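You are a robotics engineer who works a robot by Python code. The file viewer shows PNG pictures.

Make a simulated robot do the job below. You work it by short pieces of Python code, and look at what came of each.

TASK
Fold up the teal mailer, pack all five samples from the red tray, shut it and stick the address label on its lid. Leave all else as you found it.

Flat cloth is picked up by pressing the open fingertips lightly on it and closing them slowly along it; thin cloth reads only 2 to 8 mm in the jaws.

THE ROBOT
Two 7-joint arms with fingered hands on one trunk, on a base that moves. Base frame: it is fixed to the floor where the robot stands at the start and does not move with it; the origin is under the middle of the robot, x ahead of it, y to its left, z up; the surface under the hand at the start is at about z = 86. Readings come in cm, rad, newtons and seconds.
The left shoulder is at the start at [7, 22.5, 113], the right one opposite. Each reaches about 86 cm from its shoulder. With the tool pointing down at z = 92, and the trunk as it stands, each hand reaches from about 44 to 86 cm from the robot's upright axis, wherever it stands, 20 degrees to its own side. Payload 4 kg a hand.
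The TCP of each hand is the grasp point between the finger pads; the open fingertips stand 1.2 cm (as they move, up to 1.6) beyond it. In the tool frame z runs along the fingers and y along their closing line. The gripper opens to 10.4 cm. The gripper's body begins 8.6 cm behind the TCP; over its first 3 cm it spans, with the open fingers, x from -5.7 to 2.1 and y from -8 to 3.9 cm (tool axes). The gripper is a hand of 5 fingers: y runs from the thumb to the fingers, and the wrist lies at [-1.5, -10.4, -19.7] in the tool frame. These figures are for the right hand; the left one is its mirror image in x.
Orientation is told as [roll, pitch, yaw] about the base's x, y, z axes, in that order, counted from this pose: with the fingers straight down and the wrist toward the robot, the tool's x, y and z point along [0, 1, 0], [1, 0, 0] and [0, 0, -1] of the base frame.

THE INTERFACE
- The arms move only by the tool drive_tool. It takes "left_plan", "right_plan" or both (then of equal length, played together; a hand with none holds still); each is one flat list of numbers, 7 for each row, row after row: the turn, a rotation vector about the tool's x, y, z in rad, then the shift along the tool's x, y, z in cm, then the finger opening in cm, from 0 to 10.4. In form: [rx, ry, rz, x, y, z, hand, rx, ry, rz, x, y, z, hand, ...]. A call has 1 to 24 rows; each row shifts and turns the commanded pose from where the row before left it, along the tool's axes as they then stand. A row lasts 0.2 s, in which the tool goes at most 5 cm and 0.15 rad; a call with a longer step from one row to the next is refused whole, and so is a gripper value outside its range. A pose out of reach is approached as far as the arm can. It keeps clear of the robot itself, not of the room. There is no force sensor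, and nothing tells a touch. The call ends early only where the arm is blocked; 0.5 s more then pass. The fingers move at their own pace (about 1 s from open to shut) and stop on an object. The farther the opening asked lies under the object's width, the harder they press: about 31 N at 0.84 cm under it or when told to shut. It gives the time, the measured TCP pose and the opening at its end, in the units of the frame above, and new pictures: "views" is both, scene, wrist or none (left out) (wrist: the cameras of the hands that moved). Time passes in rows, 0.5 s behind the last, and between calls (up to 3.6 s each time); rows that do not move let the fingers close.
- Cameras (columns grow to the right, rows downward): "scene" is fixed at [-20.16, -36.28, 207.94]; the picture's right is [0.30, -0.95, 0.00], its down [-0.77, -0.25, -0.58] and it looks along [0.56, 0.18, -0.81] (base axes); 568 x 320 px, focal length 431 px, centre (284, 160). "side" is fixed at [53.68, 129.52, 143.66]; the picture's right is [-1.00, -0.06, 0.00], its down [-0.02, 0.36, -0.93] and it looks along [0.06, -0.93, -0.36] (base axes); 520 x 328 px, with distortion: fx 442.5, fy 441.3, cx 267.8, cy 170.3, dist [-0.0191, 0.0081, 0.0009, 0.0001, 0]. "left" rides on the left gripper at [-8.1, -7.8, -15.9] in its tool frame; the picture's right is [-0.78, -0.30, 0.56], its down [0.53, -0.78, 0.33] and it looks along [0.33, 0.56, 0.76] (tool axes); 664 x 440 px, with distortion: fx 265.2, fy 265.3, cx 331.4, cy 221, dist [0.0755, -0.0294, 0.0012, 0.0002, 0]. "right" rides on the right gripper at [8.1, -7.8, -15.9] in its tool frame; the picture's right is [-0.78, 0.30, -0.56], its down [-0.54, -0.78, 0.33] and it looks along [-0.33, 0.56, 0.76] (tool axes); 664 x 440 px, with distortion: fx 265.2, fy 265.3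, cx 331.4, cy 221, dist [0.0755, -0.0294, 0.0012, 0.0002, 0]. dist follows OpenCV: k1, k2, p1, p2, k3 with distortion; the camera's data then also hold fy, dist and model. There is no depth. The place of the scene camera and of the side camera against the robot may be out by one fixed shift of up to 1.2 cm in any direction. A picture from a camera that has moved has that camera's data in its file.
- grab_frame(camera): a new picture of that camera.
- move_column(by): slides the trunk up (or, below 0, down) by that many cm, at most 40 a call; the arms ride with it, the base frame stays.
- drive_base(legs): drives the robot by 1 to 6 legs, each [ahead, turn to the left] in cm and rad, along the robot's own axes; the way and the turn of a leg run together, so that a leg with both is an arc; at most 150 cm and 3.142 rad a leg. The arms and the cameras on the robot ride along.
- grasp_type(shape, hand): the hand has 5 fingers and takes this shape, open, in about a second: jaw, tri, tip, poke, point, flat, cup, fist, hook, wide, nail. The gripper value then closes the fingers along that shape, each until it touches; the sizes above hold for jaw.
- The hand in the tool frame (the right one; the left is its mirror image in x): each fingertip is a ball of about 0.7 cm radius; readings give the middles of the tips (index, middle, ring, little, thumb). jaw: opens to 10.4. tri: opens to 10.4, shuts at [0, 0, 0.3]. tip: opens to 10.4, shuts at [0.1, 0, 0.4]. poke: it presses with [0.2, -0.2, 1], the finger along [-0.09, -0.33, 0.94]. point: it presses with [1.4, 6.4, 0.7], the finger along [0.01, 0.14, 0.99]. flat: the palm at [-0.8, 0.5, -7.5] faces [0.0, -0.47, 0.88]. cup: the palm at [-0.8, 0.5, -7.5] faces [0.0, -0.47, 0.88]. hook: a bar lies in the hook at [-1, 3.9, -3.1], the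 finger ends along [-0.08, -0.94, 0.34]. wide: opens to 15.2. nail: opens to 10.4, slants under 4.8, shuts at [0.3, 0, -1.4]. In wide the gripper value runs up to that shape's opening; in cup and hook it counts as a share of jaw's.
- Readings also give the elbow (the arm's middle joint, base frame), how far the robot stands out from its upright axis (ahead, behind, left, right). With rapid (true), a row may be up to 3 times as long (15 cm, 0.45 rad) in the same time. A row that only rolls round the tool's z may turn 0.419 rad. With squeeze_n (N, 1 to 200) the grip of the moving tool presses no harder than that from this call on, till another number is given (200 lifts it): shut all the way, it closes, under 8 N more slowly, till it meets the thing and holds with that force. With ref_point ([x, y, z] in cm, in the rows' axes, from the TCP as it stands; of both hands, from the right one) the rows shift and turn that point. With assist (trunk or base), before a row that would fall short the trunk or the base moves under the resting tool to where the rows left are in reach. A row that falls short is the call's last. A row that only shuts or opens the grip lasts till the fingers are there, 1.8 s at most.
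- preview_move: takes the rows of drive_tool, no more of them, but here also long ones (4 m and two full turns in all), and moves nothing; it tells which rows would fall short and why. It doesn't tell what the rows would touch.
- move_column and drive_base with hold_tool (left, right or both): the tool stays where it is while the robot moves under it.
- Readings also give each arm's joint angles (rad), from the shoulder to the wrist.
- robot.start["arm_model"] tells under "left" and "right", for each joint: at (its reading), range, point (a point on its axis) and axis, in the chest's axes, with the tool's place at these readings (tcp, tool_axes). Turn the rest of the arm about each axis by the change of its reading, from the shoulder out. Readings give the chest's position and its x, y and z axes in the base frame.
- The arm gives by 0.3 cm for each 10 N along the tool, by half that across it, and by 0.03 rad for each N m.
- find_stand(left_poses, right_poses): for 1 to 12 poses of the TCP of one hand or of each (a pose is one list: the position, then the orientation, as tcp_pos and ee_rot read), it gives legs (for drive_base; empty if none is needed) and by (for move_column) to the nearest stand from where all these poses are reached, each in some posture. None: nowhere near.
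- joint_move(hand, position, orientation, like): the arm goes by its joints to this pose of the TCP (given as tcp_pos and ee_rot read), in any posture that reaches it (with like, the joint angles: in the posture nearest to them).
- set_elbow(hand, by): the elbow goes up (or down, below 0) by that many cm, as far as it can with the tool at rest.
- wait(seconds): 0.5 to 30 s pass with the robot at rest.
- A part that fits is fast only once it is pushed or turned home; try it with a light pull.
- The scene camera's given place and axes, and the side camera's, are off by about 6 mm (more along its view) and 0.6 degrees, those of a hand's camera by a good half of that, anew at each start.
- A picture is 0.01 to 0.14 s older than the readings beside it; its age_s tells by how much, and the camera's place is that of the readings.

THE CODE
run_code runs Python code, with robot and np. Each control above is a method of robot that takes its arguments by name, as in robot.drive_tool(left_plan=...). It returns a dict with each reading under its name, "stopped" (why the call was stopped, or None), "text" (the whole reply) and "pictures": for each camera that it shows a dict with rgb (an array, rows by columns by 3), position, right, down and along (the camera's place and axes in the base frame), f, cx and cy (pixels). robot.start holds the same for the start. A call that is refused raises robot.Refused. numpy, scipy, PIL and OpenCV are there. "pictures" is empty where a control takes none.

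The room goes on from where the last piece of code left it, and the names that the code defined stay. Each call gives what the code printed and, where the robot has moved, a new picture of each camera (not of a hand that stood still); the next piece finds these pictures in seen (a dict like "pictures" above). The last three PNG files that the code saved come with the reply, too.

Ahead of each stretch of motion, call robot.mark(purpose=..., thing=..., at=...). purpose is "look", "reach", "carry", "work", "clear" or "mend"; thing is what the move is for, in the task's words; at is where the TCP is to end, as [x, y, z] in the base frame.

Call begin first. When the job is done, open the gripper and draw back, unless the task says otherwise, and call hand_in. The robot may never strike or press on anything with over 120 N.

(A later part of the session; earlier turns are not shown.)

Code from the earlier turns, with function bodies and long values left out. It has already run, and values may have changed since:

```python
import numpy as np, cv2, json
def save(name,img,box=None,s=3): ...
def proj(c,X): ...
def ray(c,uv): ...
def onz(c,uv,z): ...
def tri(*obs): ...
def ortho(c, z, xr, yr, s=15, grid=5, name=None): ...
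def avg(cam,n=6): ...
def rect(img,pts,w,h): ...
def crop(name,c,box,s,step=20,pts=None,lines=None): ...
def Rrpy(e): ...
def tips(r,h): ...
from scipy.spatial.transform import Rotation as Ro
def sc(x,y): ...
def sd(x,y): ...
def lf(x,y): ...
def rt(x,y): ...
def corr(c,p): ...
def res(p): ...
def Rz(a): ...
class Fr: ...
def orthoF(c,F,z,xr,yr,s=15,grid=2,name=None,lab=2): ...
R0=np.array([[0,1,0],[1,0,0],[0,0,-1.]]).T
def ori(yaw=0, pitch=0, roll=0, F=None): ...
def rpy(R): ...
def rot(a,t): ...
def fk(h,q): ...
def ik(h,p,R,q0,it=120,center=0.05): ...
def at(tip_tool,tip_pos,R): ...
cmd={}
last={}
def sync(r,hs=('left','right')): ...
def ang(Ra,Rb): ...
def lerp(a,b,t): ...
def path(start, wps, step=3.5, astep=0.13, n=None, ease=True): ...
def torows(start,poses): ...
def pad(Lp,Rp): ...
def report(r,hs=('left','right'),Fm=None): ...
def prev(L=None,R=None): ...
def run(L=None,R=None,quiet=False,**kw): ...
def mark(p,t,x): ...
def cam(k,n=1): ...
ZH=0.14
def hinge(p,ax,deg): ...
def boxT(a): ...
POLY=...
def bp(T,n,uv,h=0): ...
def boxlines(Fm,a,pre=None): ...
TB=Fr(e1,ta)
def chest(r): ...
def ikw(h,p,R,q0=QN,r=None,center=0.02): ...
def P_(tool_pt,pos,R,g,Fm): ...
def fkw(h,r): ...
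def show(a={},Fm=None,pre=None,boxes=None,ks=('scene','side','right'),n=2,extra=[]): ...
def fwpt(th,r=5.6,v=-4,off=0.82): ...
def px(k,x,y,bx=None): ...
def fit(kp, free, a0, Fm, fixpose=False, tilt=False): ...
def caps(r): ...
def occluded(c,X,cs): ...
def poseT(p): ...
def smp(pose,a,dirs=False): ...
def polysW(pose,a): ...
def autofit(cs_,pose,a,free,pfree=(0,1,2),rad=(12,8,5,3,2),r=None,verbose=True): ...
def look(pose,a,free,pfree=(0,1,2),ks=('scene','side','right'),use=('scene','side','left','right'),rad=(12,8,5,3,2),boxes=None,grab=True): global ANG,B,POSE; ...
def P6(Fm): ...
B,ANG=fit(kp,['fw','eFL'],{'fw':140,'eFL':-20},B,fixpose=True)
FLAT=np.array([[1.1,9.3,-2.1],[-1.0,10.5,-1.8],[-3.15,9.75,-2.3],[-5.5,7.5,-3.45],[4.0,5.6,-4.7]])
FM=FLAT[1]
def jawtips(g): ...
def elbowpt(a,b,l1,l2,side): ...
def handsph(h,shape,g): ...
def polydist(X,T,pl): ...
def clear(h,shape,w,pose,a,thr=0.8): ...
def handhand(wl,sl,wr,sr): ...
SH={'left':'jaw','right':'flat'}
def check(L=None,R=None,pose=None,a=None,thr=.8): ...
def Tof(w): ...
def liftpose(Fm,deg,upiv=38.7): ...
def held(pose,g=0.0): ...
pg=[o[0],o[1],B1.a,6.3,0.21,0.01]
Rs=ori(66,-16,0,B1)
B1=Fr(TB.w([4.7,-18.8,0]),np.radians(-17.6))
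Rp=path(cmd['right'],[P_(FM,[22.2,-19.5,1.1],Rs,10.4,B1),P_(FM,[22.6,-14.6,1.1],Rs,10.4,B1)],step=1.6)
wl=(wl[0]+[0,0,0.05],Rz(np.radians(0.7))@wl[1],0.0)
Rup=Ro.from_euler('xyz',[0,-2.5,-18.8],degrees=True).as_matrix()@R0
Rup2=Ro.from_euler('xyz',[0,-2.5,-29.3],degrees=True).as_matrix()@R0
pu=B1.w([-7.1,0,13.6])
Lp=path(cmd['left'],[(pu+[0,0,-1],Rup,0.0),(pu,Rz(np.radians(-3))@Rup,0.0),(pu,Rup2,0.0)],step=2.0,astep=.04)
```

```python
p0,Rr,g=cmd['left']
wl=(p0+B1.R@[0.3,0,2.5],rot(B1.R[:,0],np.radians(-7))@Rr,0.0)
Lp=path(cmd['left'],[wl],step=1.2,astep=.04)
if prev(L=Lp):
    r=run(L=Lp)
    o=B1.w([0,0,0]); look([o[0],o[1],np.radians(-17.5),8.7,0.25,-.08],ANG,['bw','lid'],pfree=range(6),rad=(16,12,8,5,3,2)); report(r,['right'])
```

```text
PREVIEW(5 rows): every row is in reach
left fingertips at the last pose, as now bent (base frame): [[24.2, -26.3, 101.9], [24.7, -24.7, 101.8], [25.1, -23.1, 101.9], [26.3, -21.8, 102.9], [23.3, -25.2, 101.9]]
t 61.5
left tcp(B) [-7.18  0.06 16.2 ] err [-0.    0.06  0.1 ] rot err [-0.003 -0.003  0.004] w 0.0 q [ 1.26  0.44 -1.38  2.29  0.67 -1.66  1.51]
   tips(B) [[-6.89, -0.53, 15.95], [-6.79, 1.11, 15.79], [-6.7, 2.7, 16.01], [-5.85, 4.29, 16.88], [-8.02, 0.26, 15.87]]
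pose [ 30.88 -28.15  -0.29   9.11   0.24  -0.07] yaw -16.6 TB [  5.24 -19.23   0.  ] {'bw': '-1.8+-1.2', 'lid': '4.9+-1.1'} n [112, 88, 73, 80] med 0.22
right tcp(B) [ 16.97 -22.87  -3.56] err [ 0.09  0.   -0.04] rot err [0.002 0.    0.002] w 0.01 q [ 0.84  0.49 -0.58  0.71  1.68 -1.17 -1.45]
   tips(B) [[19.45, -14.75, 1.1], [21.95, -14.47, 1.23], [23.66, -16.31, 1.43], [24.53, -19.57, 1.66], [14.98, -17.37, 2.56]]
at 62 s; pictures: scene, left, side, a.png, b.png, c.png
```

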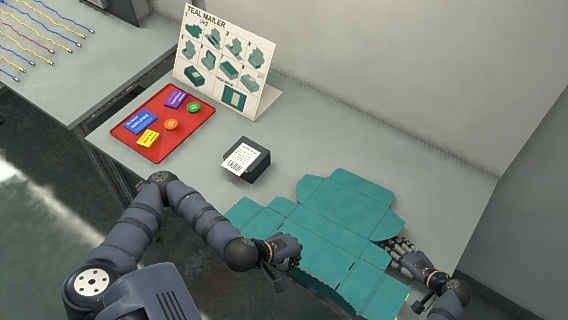

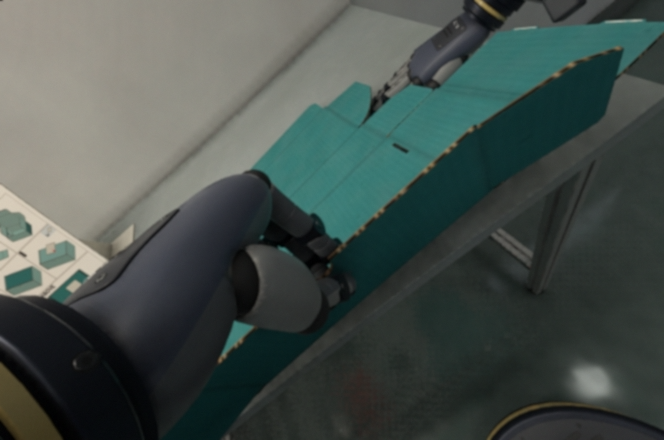

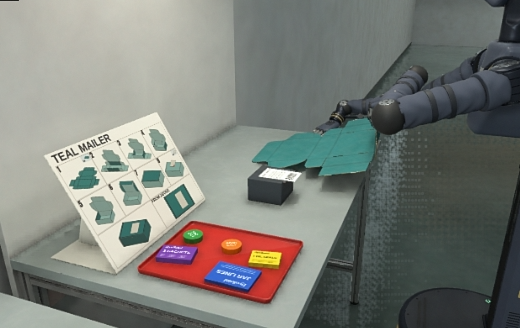

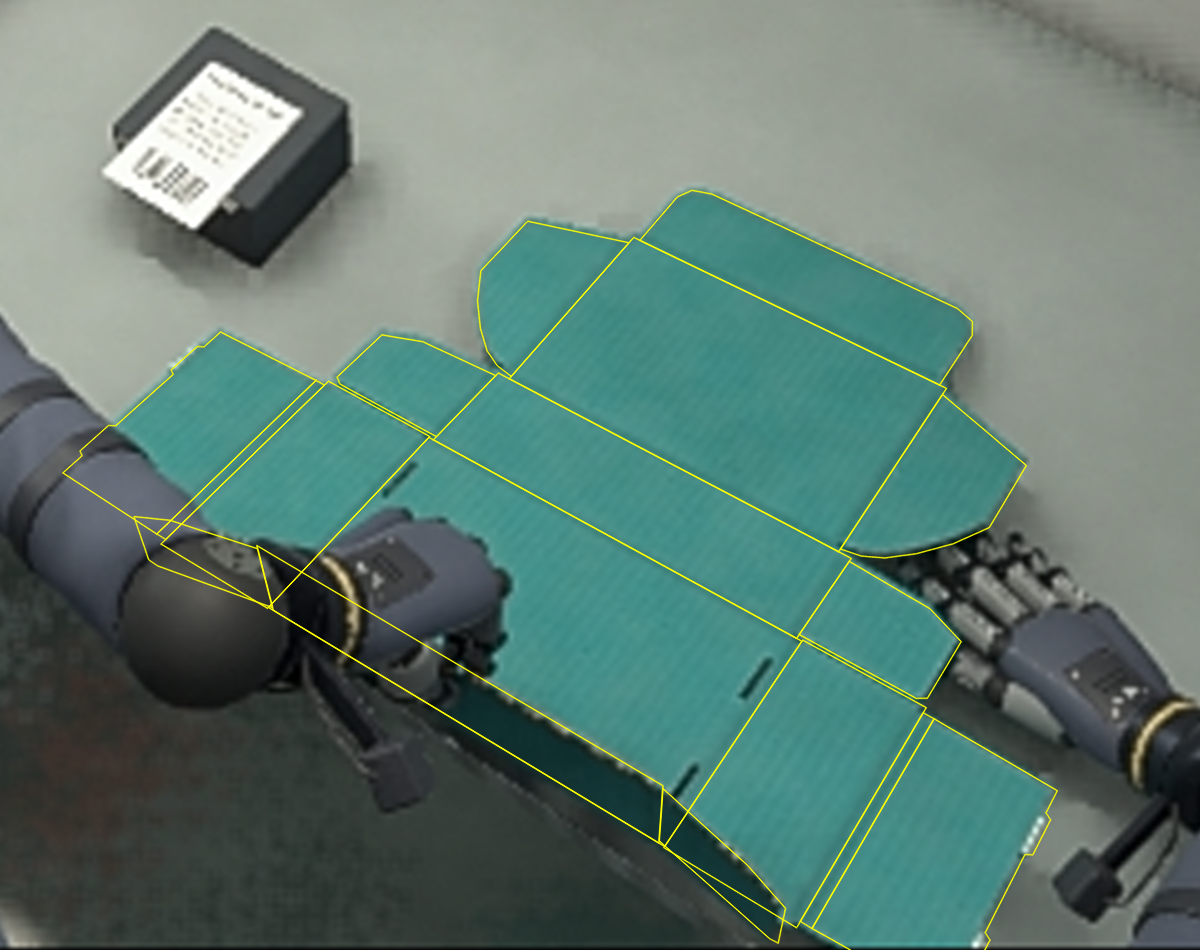

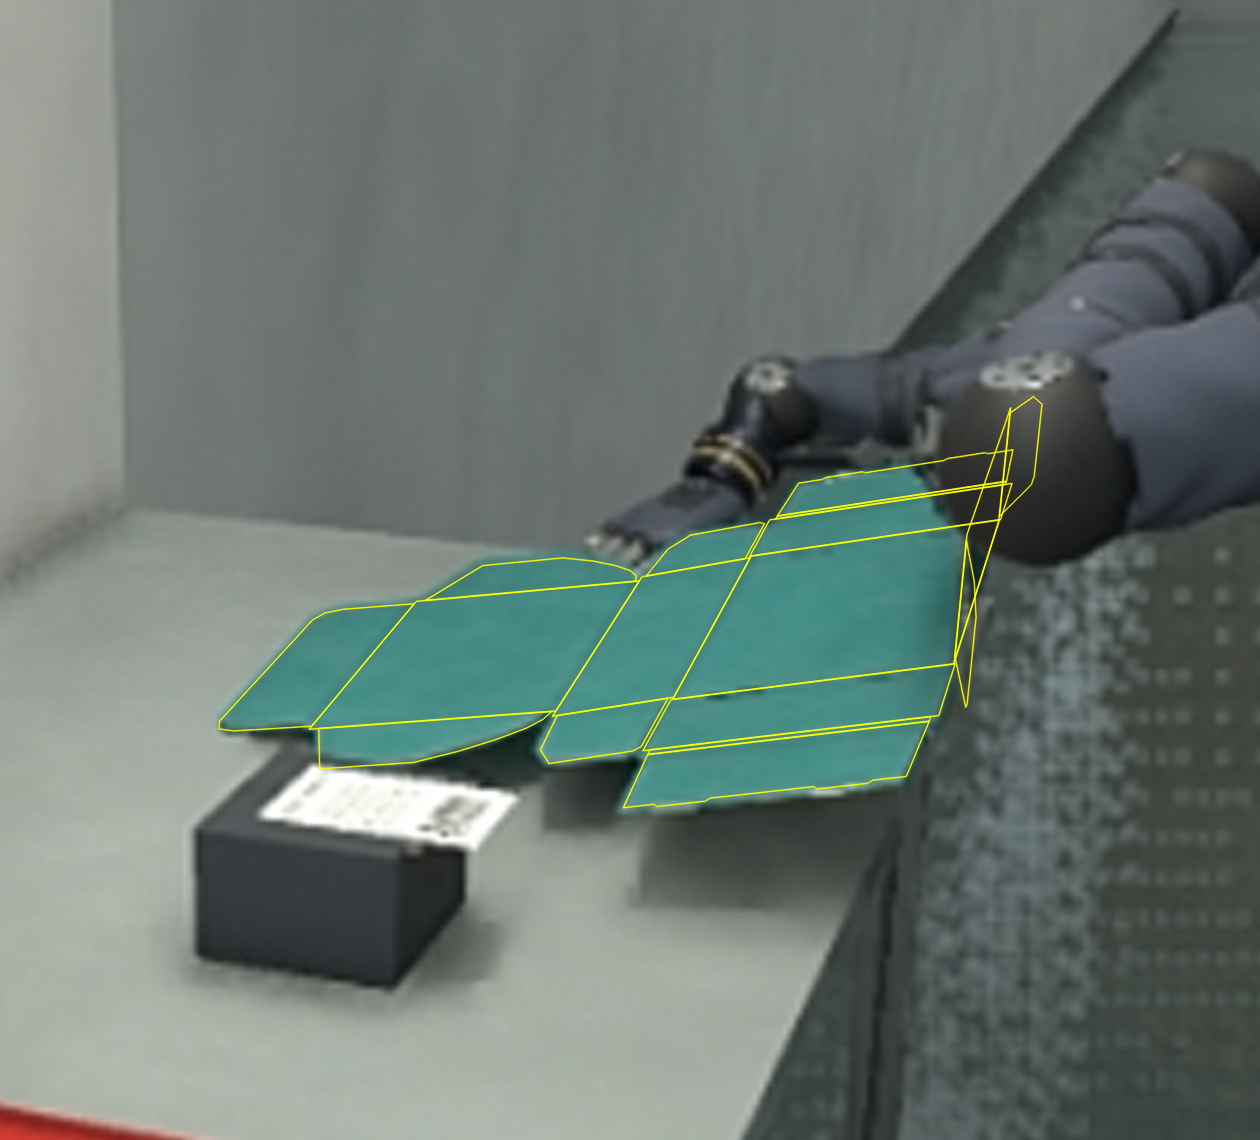

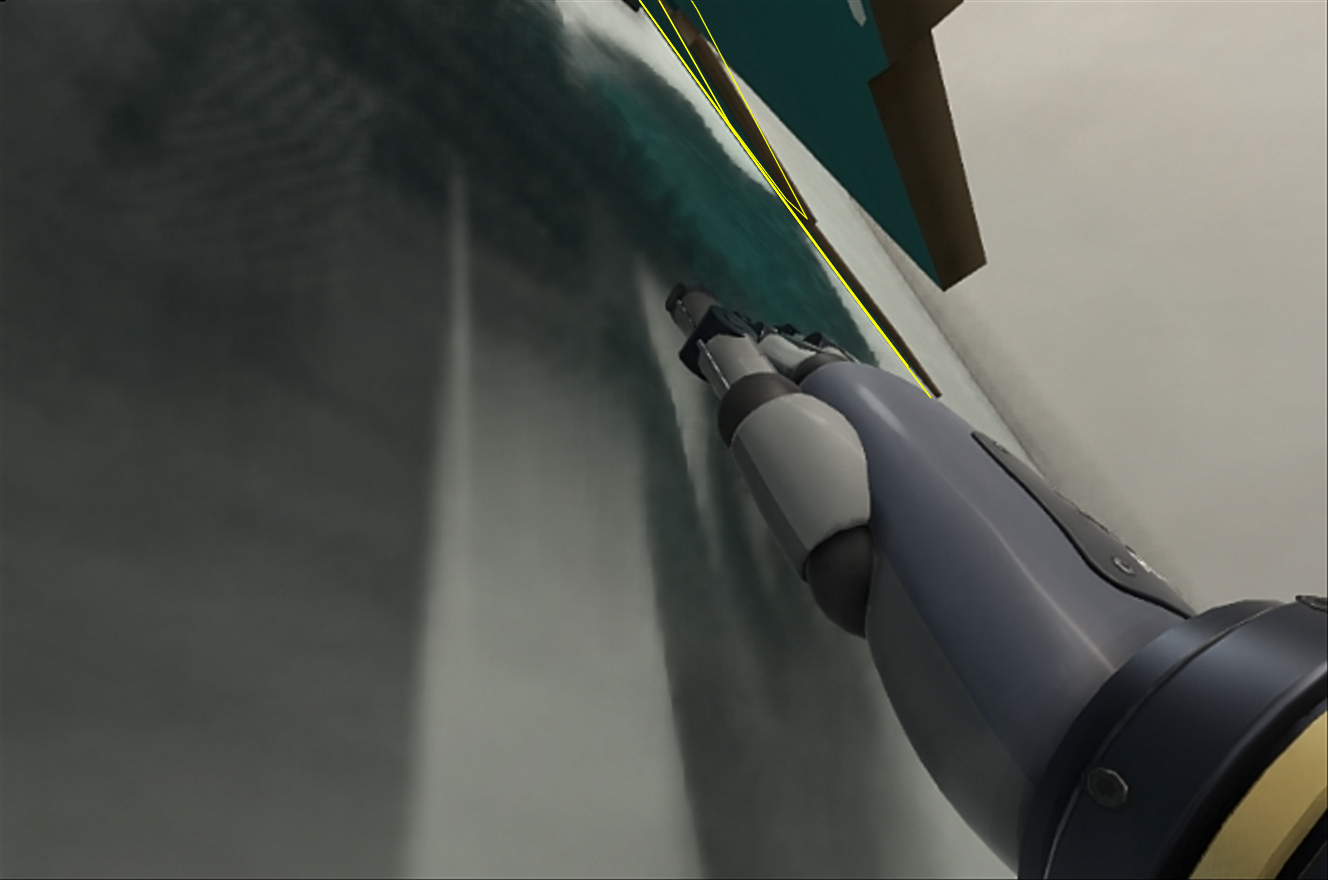

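```python
Rs=ori(69,-16,0,B1)
wr=P_(FM,[23.1,-14.3,1.1],Rs,10.4,B1)
Rdn=Ro.from_euler('xyz',[0,0,-29.3],degrees=True).as_matrix()@R0; Rdn=rot(B1.R[:,1],np.radians(-11))@Rdn
wl=(B1.w([-8.7,-0.2,4.95]),Rdn,0.0)
print(np.degrees(rpy(wl[1])),np.degrees(rpy(cmd['left'][1])))
Lp=path(cmd['left'],[wl],step=1.7); Rp=path(cmd['right'],[wr],n=2)
if prev(Lp,Rp):
    mark('carry','teal mailer (set its front down)',wl[0]); r=run(L=Lp,R=Rp)
    look(P6(B1)+[0,0,0,.2,-.04,0],{**ANG,'bw':4,'lid':0},['bw','lid'],pfree=range(6)); report(r)
```

```text
[  2.257 -10.769 -29.513] [ -6.87   -3.898 -28.916]
PREVIEW(8 rows): every row is in reach
left fingertips at the last pose, as now bent (base frame): [[22.4, -25.9, 90.7], [22.9, -24.3, 90.8], [23.3, -22.7, 91.2], [24.2, -21.5, 92.4], [21.4, -24.8, 90.7]]
right fingertips at the last pose, as now bent (base frame): [[45.9, -47.7, 87.1], [48.3, -48.2, 87.2], [49.5, -50.3, 87.5], [49.6, -53.7, 87.7], [40.9, -49.2, 88.6]]
t 63.6
left tcp(B) [-9.31  0.35  4.99] err [-0.08 -0.04  0.04] rot err [-0.001 -0.005  0.006] w 0.0 q [ 1.11  0.35 -1.74  2.23  0.19 -1.7   1.6 ]
   tips(B) [[-9.07, -0.21, 4.62], [-8.94, 1.45, 4.77], [-8.99, 3.01, 5.2], [-8.39, 4.51, 6.38], [-10.11, 0.55, 4.55]]
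right tcp(B) [ 17.8  -22.68  -3.46] err [0.02 0.12 0.06] rot err [ 0.     0.002 -0.003] w 0.01 q [ 0.92  0.44 -0.59  0.55  1.68 -1.22 -1.56]
   tips(B) [[19.95, -14.46, 1.18], [22.48, -14.12, 1.41], [24.23, -15.84, 1.51], [25.23, -19.07, 1.75], [15.6, -17.26, 2.66]]
pose [ 31.74 -27.89  -0.3   -1.78  -0.01  -0.01] yaw -17.3 TB [  5.99 -18.72   0.  ] {'bw': '36.4+-1.4', 'lid': '-29.6+-1.7'} n [143, 82, 82, 46] med 0.34
left tcp(B) [-10.06  -0.28   4.99] err [-0.08 -0.04  0.04] rot err [-0.001 -0.005  0.006] w 0.0 q [ 1.11  0.35 -1.74  2.23  0.19 -1.7   1.6 ]
   tips(B) [[-9.82, -0.84, 4.62], [-9.71, 0.83, 4.77], [-9.78, 2.39, 5.2], [-9.2, 3.89, 6.38], [-10.86, -0.09, 4.55]]
right tcp(B) [ 17.36 -22.94  -3.46] err [0.02 0.12 0.06] rot err [ 0.     0.002 -0.003] w 0.01 q [ 0.92  0.44 -0.59  0.55  1.68 -1.22 -1.56]
   tips(B) [[19.4, -14.69, 1.18], [21.92, -14.32, 1.41], [23.69, -16.02, 1.51], [24.73, -19.23, 1.75], [15.08, -17.55, 2.66]]
at 64 s; pictures: scene, right, left, side, a.png, b.png, c.png
```

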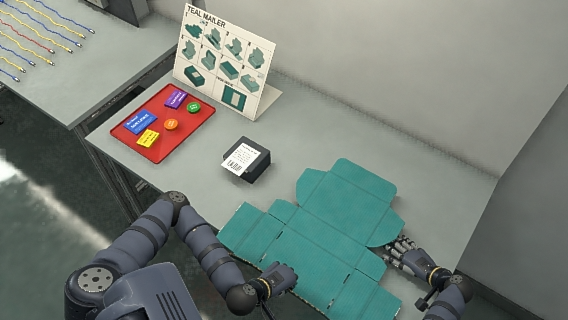

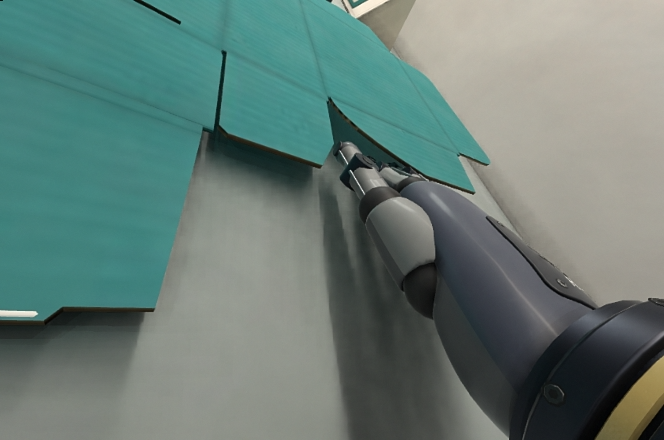

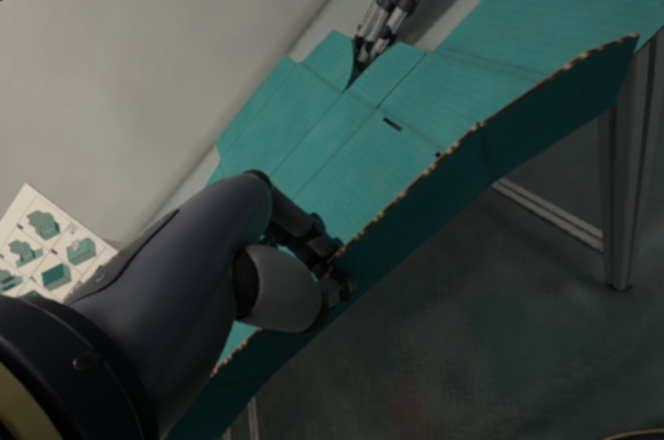

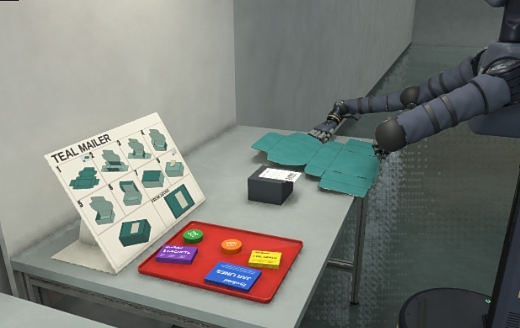

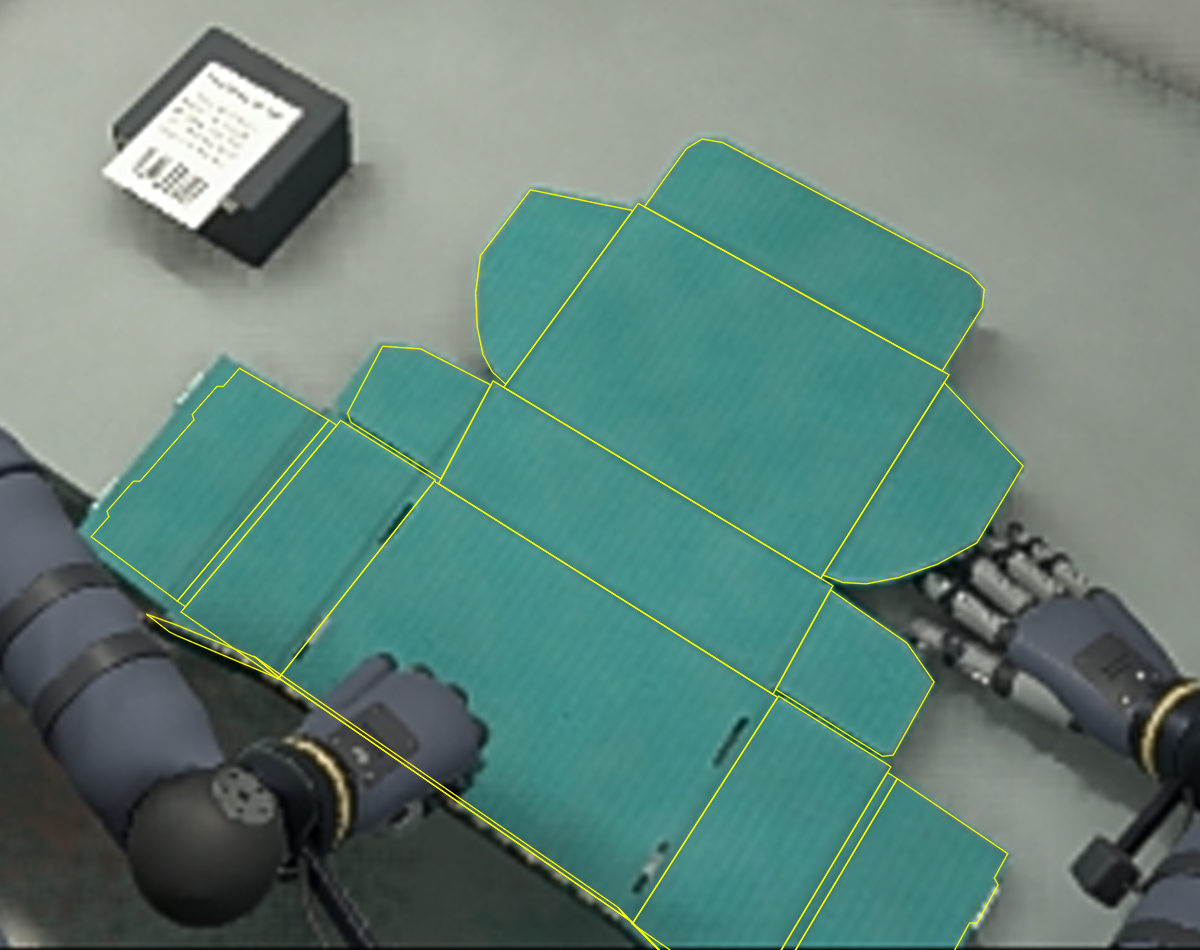

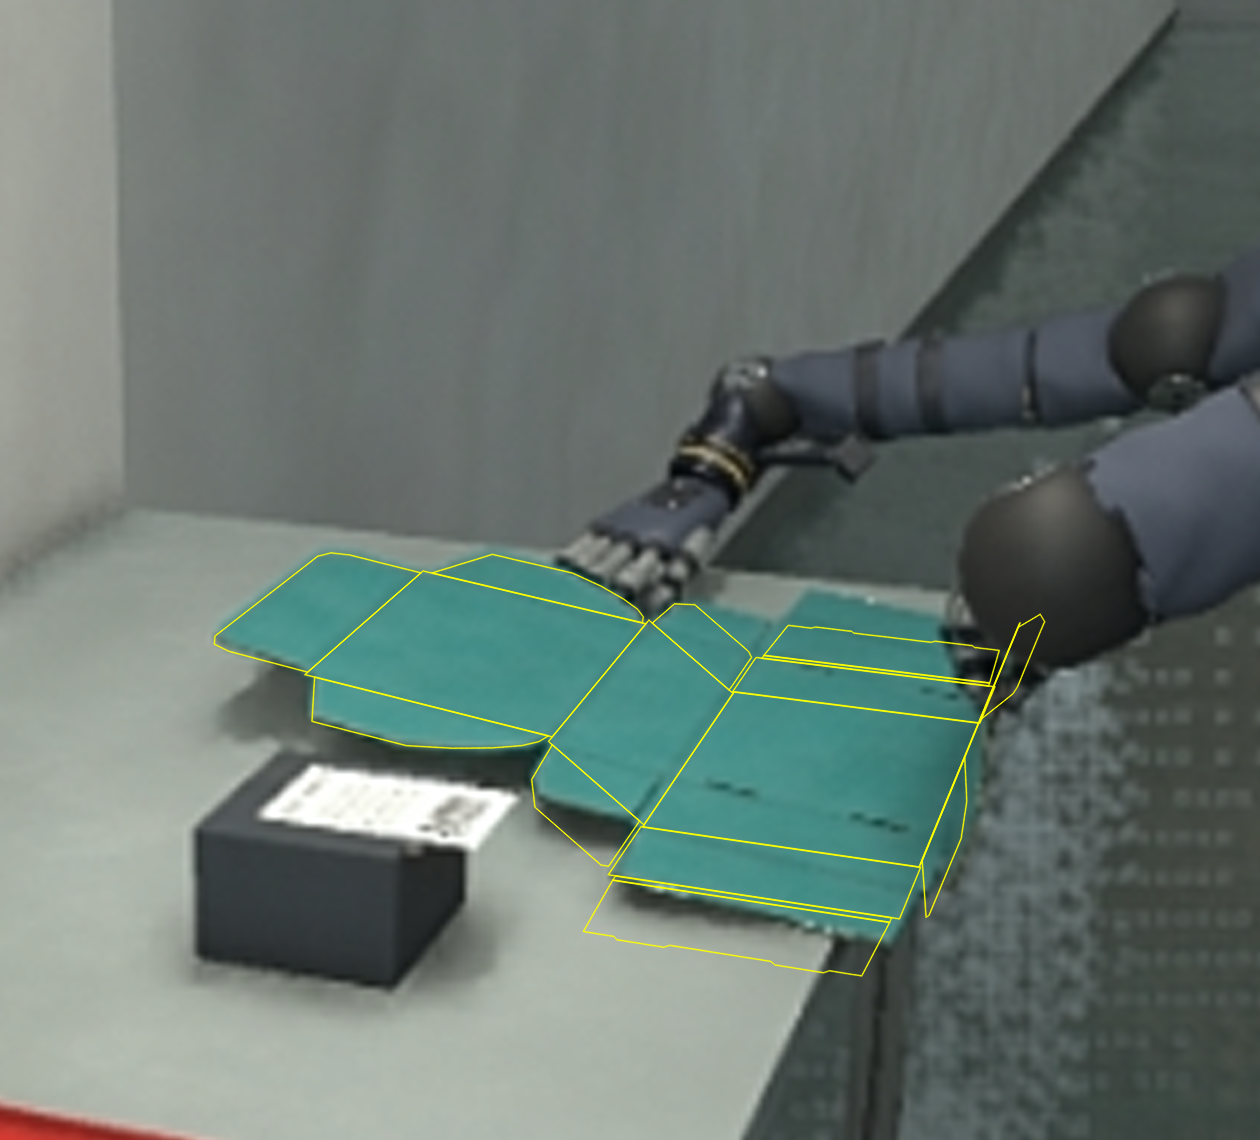

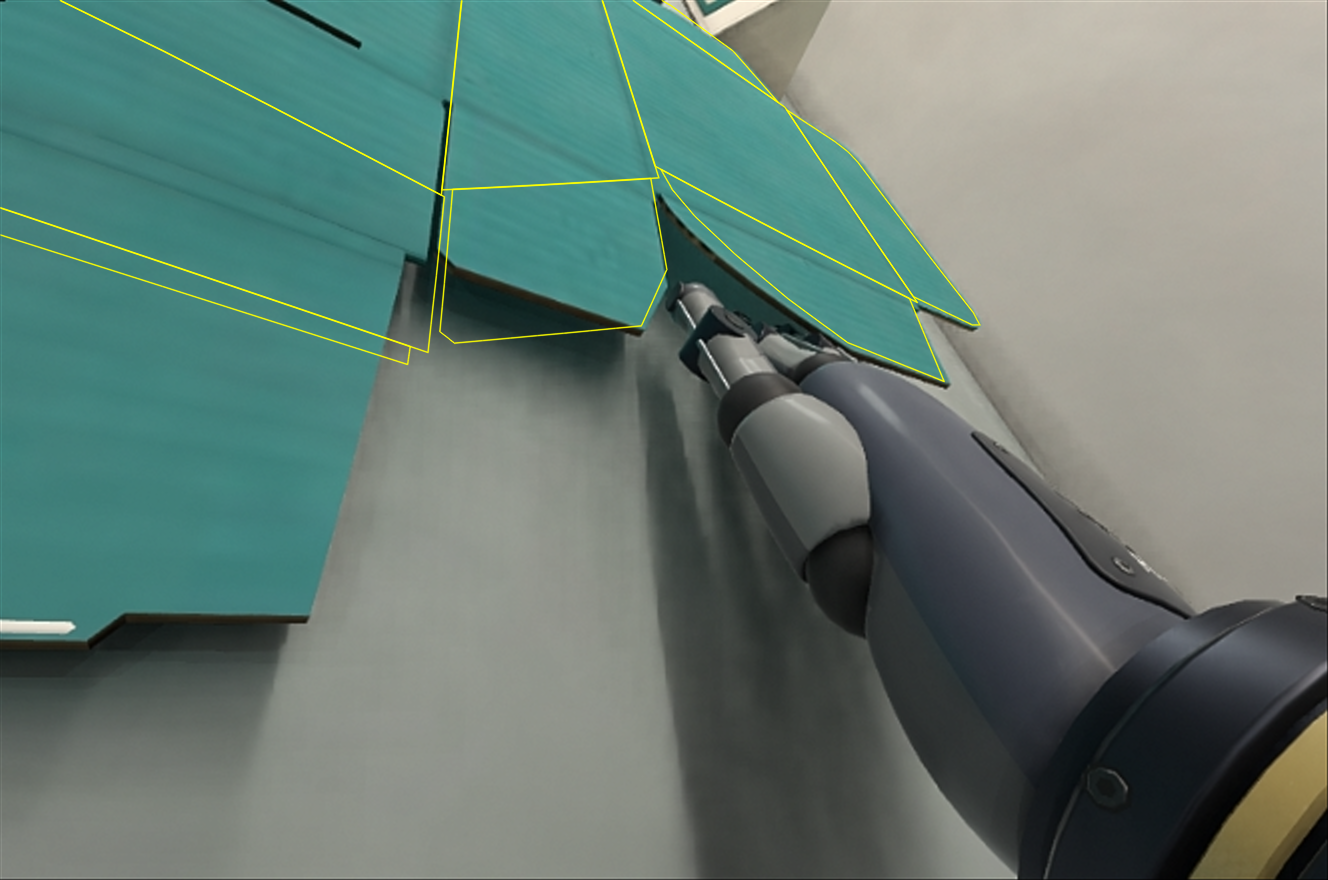

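```python
look(P6(B1)+[0.3,0,0,.55,-.115,0],{**ANG,'bw':0,'lid':0,'fw':78},[],pfree=range(6),ks=('right',),grab=False,rad=(8,5,3,2))
Bf=Fr([POSE[0],POSE[1],86],POSE[2]); PF=P6(Bf); B=Bf
mir=np.array([-1,1,1]); FMR=(FLAT[1]+FLAT[2])/2
for yaw,pit,v in [(-20,-3,-6),(-20,0,-6),(-12,-3,-6),(-20,-6,-6)]:
    w=P_(FMR*mir,[7.2,v,1.0],ori(yaw,pit,0,B),10.4,B)
    print(yaw,pit,'ik',ikw('left',w[0],w[1])[:3])
    for th,ld in [(125,7),(135,5)]: print('   ',th,clear('left','flat',w,PF,{**ANG,'bw':th,'lid':ld},1.0))
def touch(h,shape,w,pose,a,panels,nrm_panel,side=-1):
    # shifts the hand along the panel's normal till it just touches the given panels from the given side
    N,X,rr=handsph(h,shape,w[2]); X=w[0]+X@w[1].T; T=boxT(a); P=poseT(pose); best=(-99,None,None,None)
    for n in panels:
        M=P@T[n]; Q=(X-M[:3,3])@M[:3,:3]; Q0=Q.copy(); Q0[:,2]=ZH; dl=polydist(Q0,np.eye(4),POLY[n])+.12
        ok=dl<rr; pen=np.where(ok,-side*(Q[:,2]-ZH)+np.sqrt(np.maximum(rr**2-dl**2,0))+.12,-99); i=np.argmax(pen)
        if pen[i]>best[0]: best=(pen[i],n,N[i],Q[i,:2].round(1))
    nv=(P@T[nrm_panel])[:3,2]
    return (w[0]+side*nv*best[0],w[1],w[2]),best
TH=np.array([10,20,35,50,70,90,110,125,135]); sweep=[];As=[]
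for th in range(12,136,6):
    a={**ANG,'bw':th,'lid':0}; T=boxT(a)
    rM=np.interp(th,[10,30,50,90,135],[14,15,14.5,10.5,9]); vM=np.interp(th,[10,30,50,90],[-14.3,-11,-8,-5.5])
    yaw=np.interp(th,[10,35,60,90,135],[69,69,76,92,95]); pit=np.interp(th,[10,60,135],[-16,-16,-12])
    w=P_(FM,bp(T,'bw',(8.15+rM,vM),-1),ori(yaw,pit,0,B),10.4,B)
    w,b=touch('right','flat',w,PF,a,['bw','lid','dR'],'bw'); sweep.append(w); As.append(a)
    q,e,m,el=ikw('right',w[0],w[1])
    print(th,'M',B.l(w[0]+w[1]@FM).round(1),b[1:],'ik %.1f j4 %.2f m %.2f'%(e,q[3],m),clear('right','flat',w,PF,a,.7))
```

```text
pose [ 30.42 -27.76  -0.3    0.89  -0.13  -0.  ] yaw -16.9 TB [  4.68 -18.98   0.  ] {} n [103, 98, 84, 50] med 0.46
-20 -3 ik (array([ 0.703,  0.249, -1.288,  1.852,  0.17 , -1.397,  1.009]), np.float64(3.556726801989136e-09), np.float64(0.6097967876487604))
    125 {'base': 'mid -0.2', 'fw': 'wrist 0.6', 'bw': 'ring -0.7', 'lid': 'ringP 0.4', 'tuck': 'wrist 0.6', 'table': 'mid 0.1'}
    135 {'base': 'mid -0.2', 'fw': 'wrist 0.6', 'bw': 'ringP -0.9', 'lid': 'wrist -2.2', 'tuck': 'wrist -3.5', 'table': 'mid 0.1'}
-20 0 ik (array([ 0.79 ,  0.251, -1.338,  1.841,  0.278, -1.422,  1.053]), np.float64(9.289975014948462e-09), np.float64(0.585062525852027))
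    125 {'base': 'mid -0.2', 'bw': 'ring -0.7', 'lid': 'ringP 0.1', 'tuck': 'wrist -0.8', 'table': 'mid 0.1'}
    135 {'base': 'mid -0.2', 'bw': 'mid -0.9', 'lid': 'wrist -3.3', 'tuck': 'wrist -4.3', 'table': 'mid 0.1'}
-12 -3 ik (array([ 0.697,  0.165, -1.304,  1.803,  0.093, -1.506,  1.134]), np.float64(4.317914460349281e-09), np.float64(0.5015509148213906))
    125 {'base': 'mid -0.2', 'fw': 'thB 0.5', 'bw': 'ring -0.5', 'lid': 'ringP 0.5', 'table': 'mid 0.1'}
    135 {'base': 'mid -0.2', 'fw': 'thB 0.5', 'bw': 'ringP -0.9', 'lid': 'wrist -1.7', 'tuck': 'wrist -3.0', 'table': 'mid 0.1'}
-20 -6 ik (array([ 0.624,  0.247, -1.246,  1.858,  0.069, -1.359,  0.972]), np.float64(8.162546190871366e-10), np.float64(0.6479190618497097))
    125 {'base': 'mid -0.2', 'fw': 'wrist -0.4', 'bw': 'ring -0.6', 'lid': 'ringP 0.7', 'table': 'mid 0.1'}
    135 {'base': 'mid -0.2', 'fw': 'wrist -0.4', 'bw': 'ring -0.9', 'lid': 'wrist -1.1', 'tuck': 'wrist -2.1', 'table': 'mid 0.1'}
12 M [ 22.6 -14.   -0.3] ('dR', np.str_('idx'), array([ 19.5, -16.6])) ik 0.0 j4 0.48 m 0.45 {'eBR': 'th 0.3', 'dR': 'idx -0.0', 'table': 'idx -0.7'}
18 M [ 23.3 -13.   -0. ] ('dR', np.str_('idx'), array([ 20. , -16.8])) ik 0.0 j4 0.43 m 0.40 {'dR': 'idx -0.0', 'table': 'idx -0.7'}
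24 M [ 23.8 -12.    1. ] ('dR', np.str_('idxP'), array([ 20.3, -17.2])) ik 0.0 j4 0.47 m 0.44 {'dR': 'idxP -0.0', 'table': 'idx 0.3'}
30 M [ 24.3 -11.    2.2] ('dR', np.str_('idxP'), array([ 20.8, -17.6])) ik 0.0 j4 0.52 m 0.48 {'dR': 'idxP -0.0'}
36 M [ 24.3 -10.1   3.2] ('dR', np.str_('palm'), array([ 21. , -18.2])) ik 0.0 j4 0.58 m 0.55 {'dR': 'palm -0.0'}
42 M [24.2 -9.2  4.3] ('dR', np.str_('palm'), array([ 21.7, -18.2])) ik 0.0 j4 0.58 m 0.55 {'dR': 'palm -0.0'}
48 M [23.8 -8.3  5.7] ('dR', np.str_('palm'), array([ 22.5, -18.9])) ik 0.0 j4 0.62 m 0.59 {'dR': 'palm -0.0'}
54 M [22.8 -7.7  6.9] ('dR', np.str_('palm'), array([ 22.9, -18.5])) ik 0.0 j4 0.70 m 0.67 {'dR': 'palm -0.0'}
60 M [21.4 -7.4  8.1] ('dR', np.str_('palm'), array([ 23.1, -18.2])) ik 0.0 j4 0.80 m 0.75 {'lid': 'th 0.6', 'dR': 'palm -0.0'}
66 M [19.8 -7.   9.1] ('dR', np.str_('thB'), array([ 21.1, -17.6])) ik 0.0 j4 0.85 m 0.71 {'lid': 'th 0.1', 'dR': 'thB -0.0'}
72 M [18.4 -6.6  9.8] ('lid', np.str_('th'), array([ 20.1, -11.4])) ik 0.0 j4 0.88 m 0.68 {'lid': 'th 0.0', 'dR': 'th 0.0'}
78 M [16.9 -6.3 10.2] ('lid', np.str_('th'), array([ 20.2, -11.3])) ik 0.0 j4 0.90 m 0.65 {'lid': 'th 0.0', 'dR': 'th 0.0'}
84 M [15.4 -5.9 10.5] ('lid', np.str_('th'), array([ 20.3, -11.2])) ik 0.0 j4 0.93 m 0.62 {'lid': 'th 0.0', 'dR': 'th 0.0'}
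90 M [13.8 -5.5 10.6] ('lid', np.str_('th'), array([ 20.2, -11.1])) ik 0.0 j4 0.95 m 0.59 {'lid': 'th 0.0', 'dR': 'th 0.1'}
96 M [12.5 -5.5 11. ] ('lid', np.str_('th'), array([ 20.6, -11.2])) ik 0.0 j4 1.04 m 0.61 {'lid': 'th 0.0', 'dR': 'th 0.1'}
102 M [11.1 -5.5 11.1] ('lid', np.str_('th'), array([ 20.8, -11.2])) ik 0.0 j4 1.13 m 0.62 {'lid': 'th -0.0', 'dR': 'th 0.0'}
108 M [ 9.7 -5.5 11. ] ('lid', np.str_('th'), array([ 21.1, -11.2])) ik 0.0 j4 1.21 m 0.64 {'lid': 'th 0.0', 'dR': 'th 0.0'}
114 M [ 8.2 -5.5 10.8] ('lid', np.str_('th'), array([ 21.3, -11.2])) ik 0.0 j4 1.28 m 0.65 {'lid': 'th 0.0', 'dR': 'th 0.0'}
120 M [ 6.9 -5.5 10.4] ('lid', np.str_('th'), array([ 21.5, -11.3])) ik 0.0 j4 1.34 m 0.67 {'lid': 'th -0.0', 'dR': 'th 0.0'}
126 M [ 5.5 -5.5  9.7] ('lid', np.str_('th'), array([ 21.6, -11.3])) ik 0.0 j4 1.39 m 0.69 {'lid': 'th 0.0', 'dR': 'th 0.0'}
132 M [ 4.3 -5.5  8.9] ('lid', np.str_('th'), array([ 21.6, -11.3])) ik 0.0 j4 1.43 m 0.72 {'lid': 'th 0.0', 'dR': 'th 0.0'}
at 64 s; pictures: a.png
```

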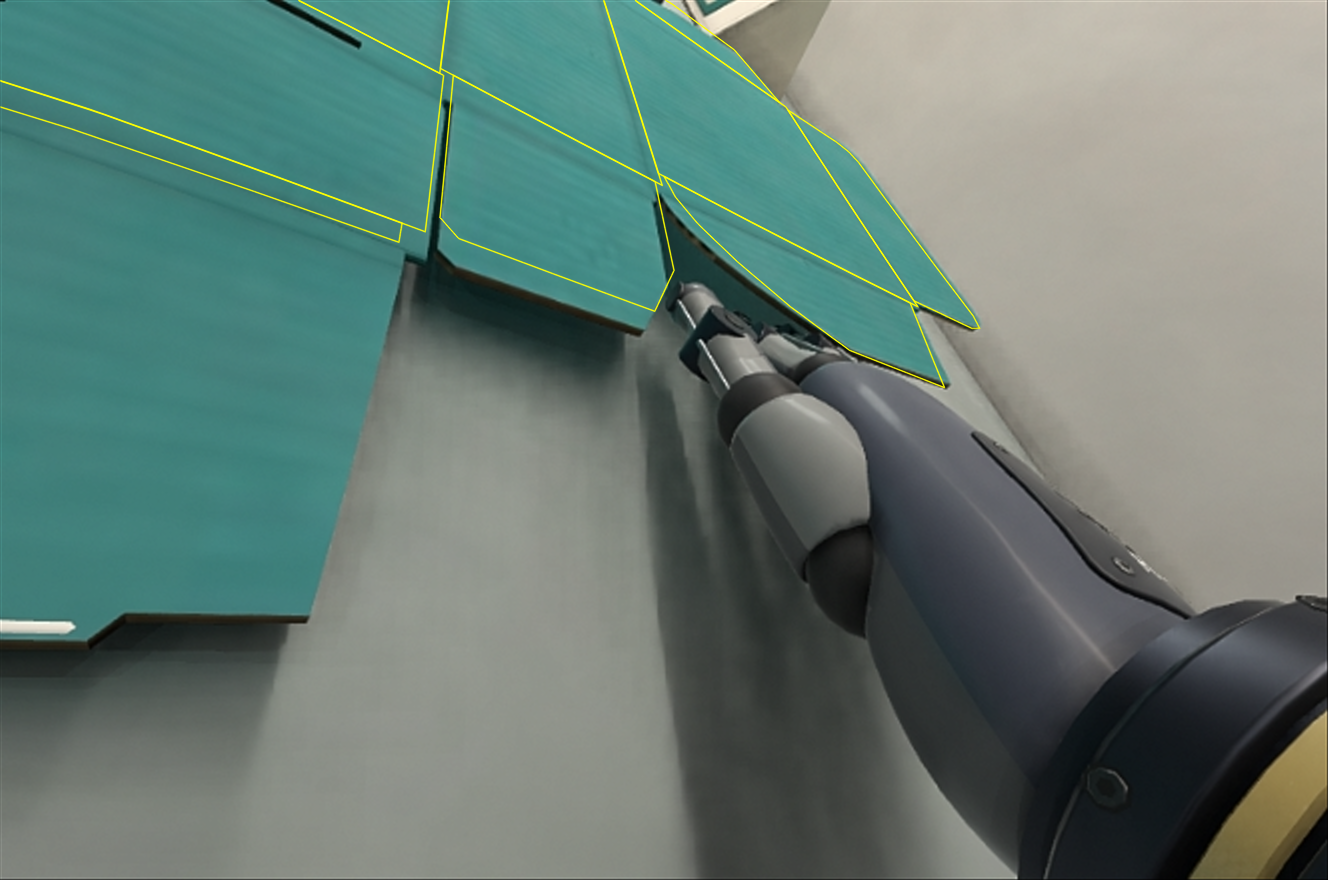

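```python
p0,Rr,g=cmd['left']
mark('clear','teal mailer (front wall)',p0+[0,0,6])
r=run(L=[(p0,Rr,3.0)],quiet=True)
w1=(p0-Rr[:,2]*4.0,Rr,3.5); w2=(B.w([-7.5,-3.5,11.0]),ori(-18,-3,0,B),4.5)
r=run(L=path(cmd['left'],[w1,w2],step=2.5),quiet=True)
r=robot.grasp_type(shape='flat',hand='left'); last['r']=r; SH['left']='flat'; cmd['left']=(*cmd['left'][:2],10.4); print(r['left_fingertips'])
look(POSE,ANG,['bw','lid'],pfree=range(6),rad=(5,3,2)); report(r)
```

```text
[[-1.02, 9.22, -1.87], [1.04, 10.08, -1.45], [3.2, 9.13, -1.79], [5.42, 7.04, -3.1], [-4.57, 5.3, -4.58]]
pose [ 30.73 -27.38  -0.27   0.59  -0.08  -0.02] yaw -15.6 TB [  4.87 -18.53   0.  ] {'bw': '2.4+-1.4', 'lid': '-0.0+-1.4'} n [115, 130, 70, 45] med 0.34
left tcp(B) [-7.63 -3.85 11.21] err [ 0.15 -0.07  0.21] rot err [-0.003  0.001  0.003] w 9.6 q [ 1.22  0.28 -1.5   2.17  0.57 -1.66  1.43]
   tips(B) [[0.65, -7.78, 13.56], [2.15, -6.13, 13.18], [1.95, -3.77, 13.46], [0.64, -0.96, 14.66], [-4.34, -9.81, 16.07]]
right tcp(B) [ 17.78 -23.66  -3.46] err [0.03 0.13 0.06] rot err [ 0.001  0.002 -0.003] w 0.01 q [ 0.92  0.44 -0.59  0.56  1.68 -1.22 -1.55]
   tips(B) [[20.07, -15.63, 1.05], [22.59, -15.21, 1.4], [24.32, -16.92, 1.51], [25.22, -20.22, 1.73], [15.67, -18.2, 2.66]]
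at 67 s; pictures: scene, left, side, a.png, b.png, c.png
```

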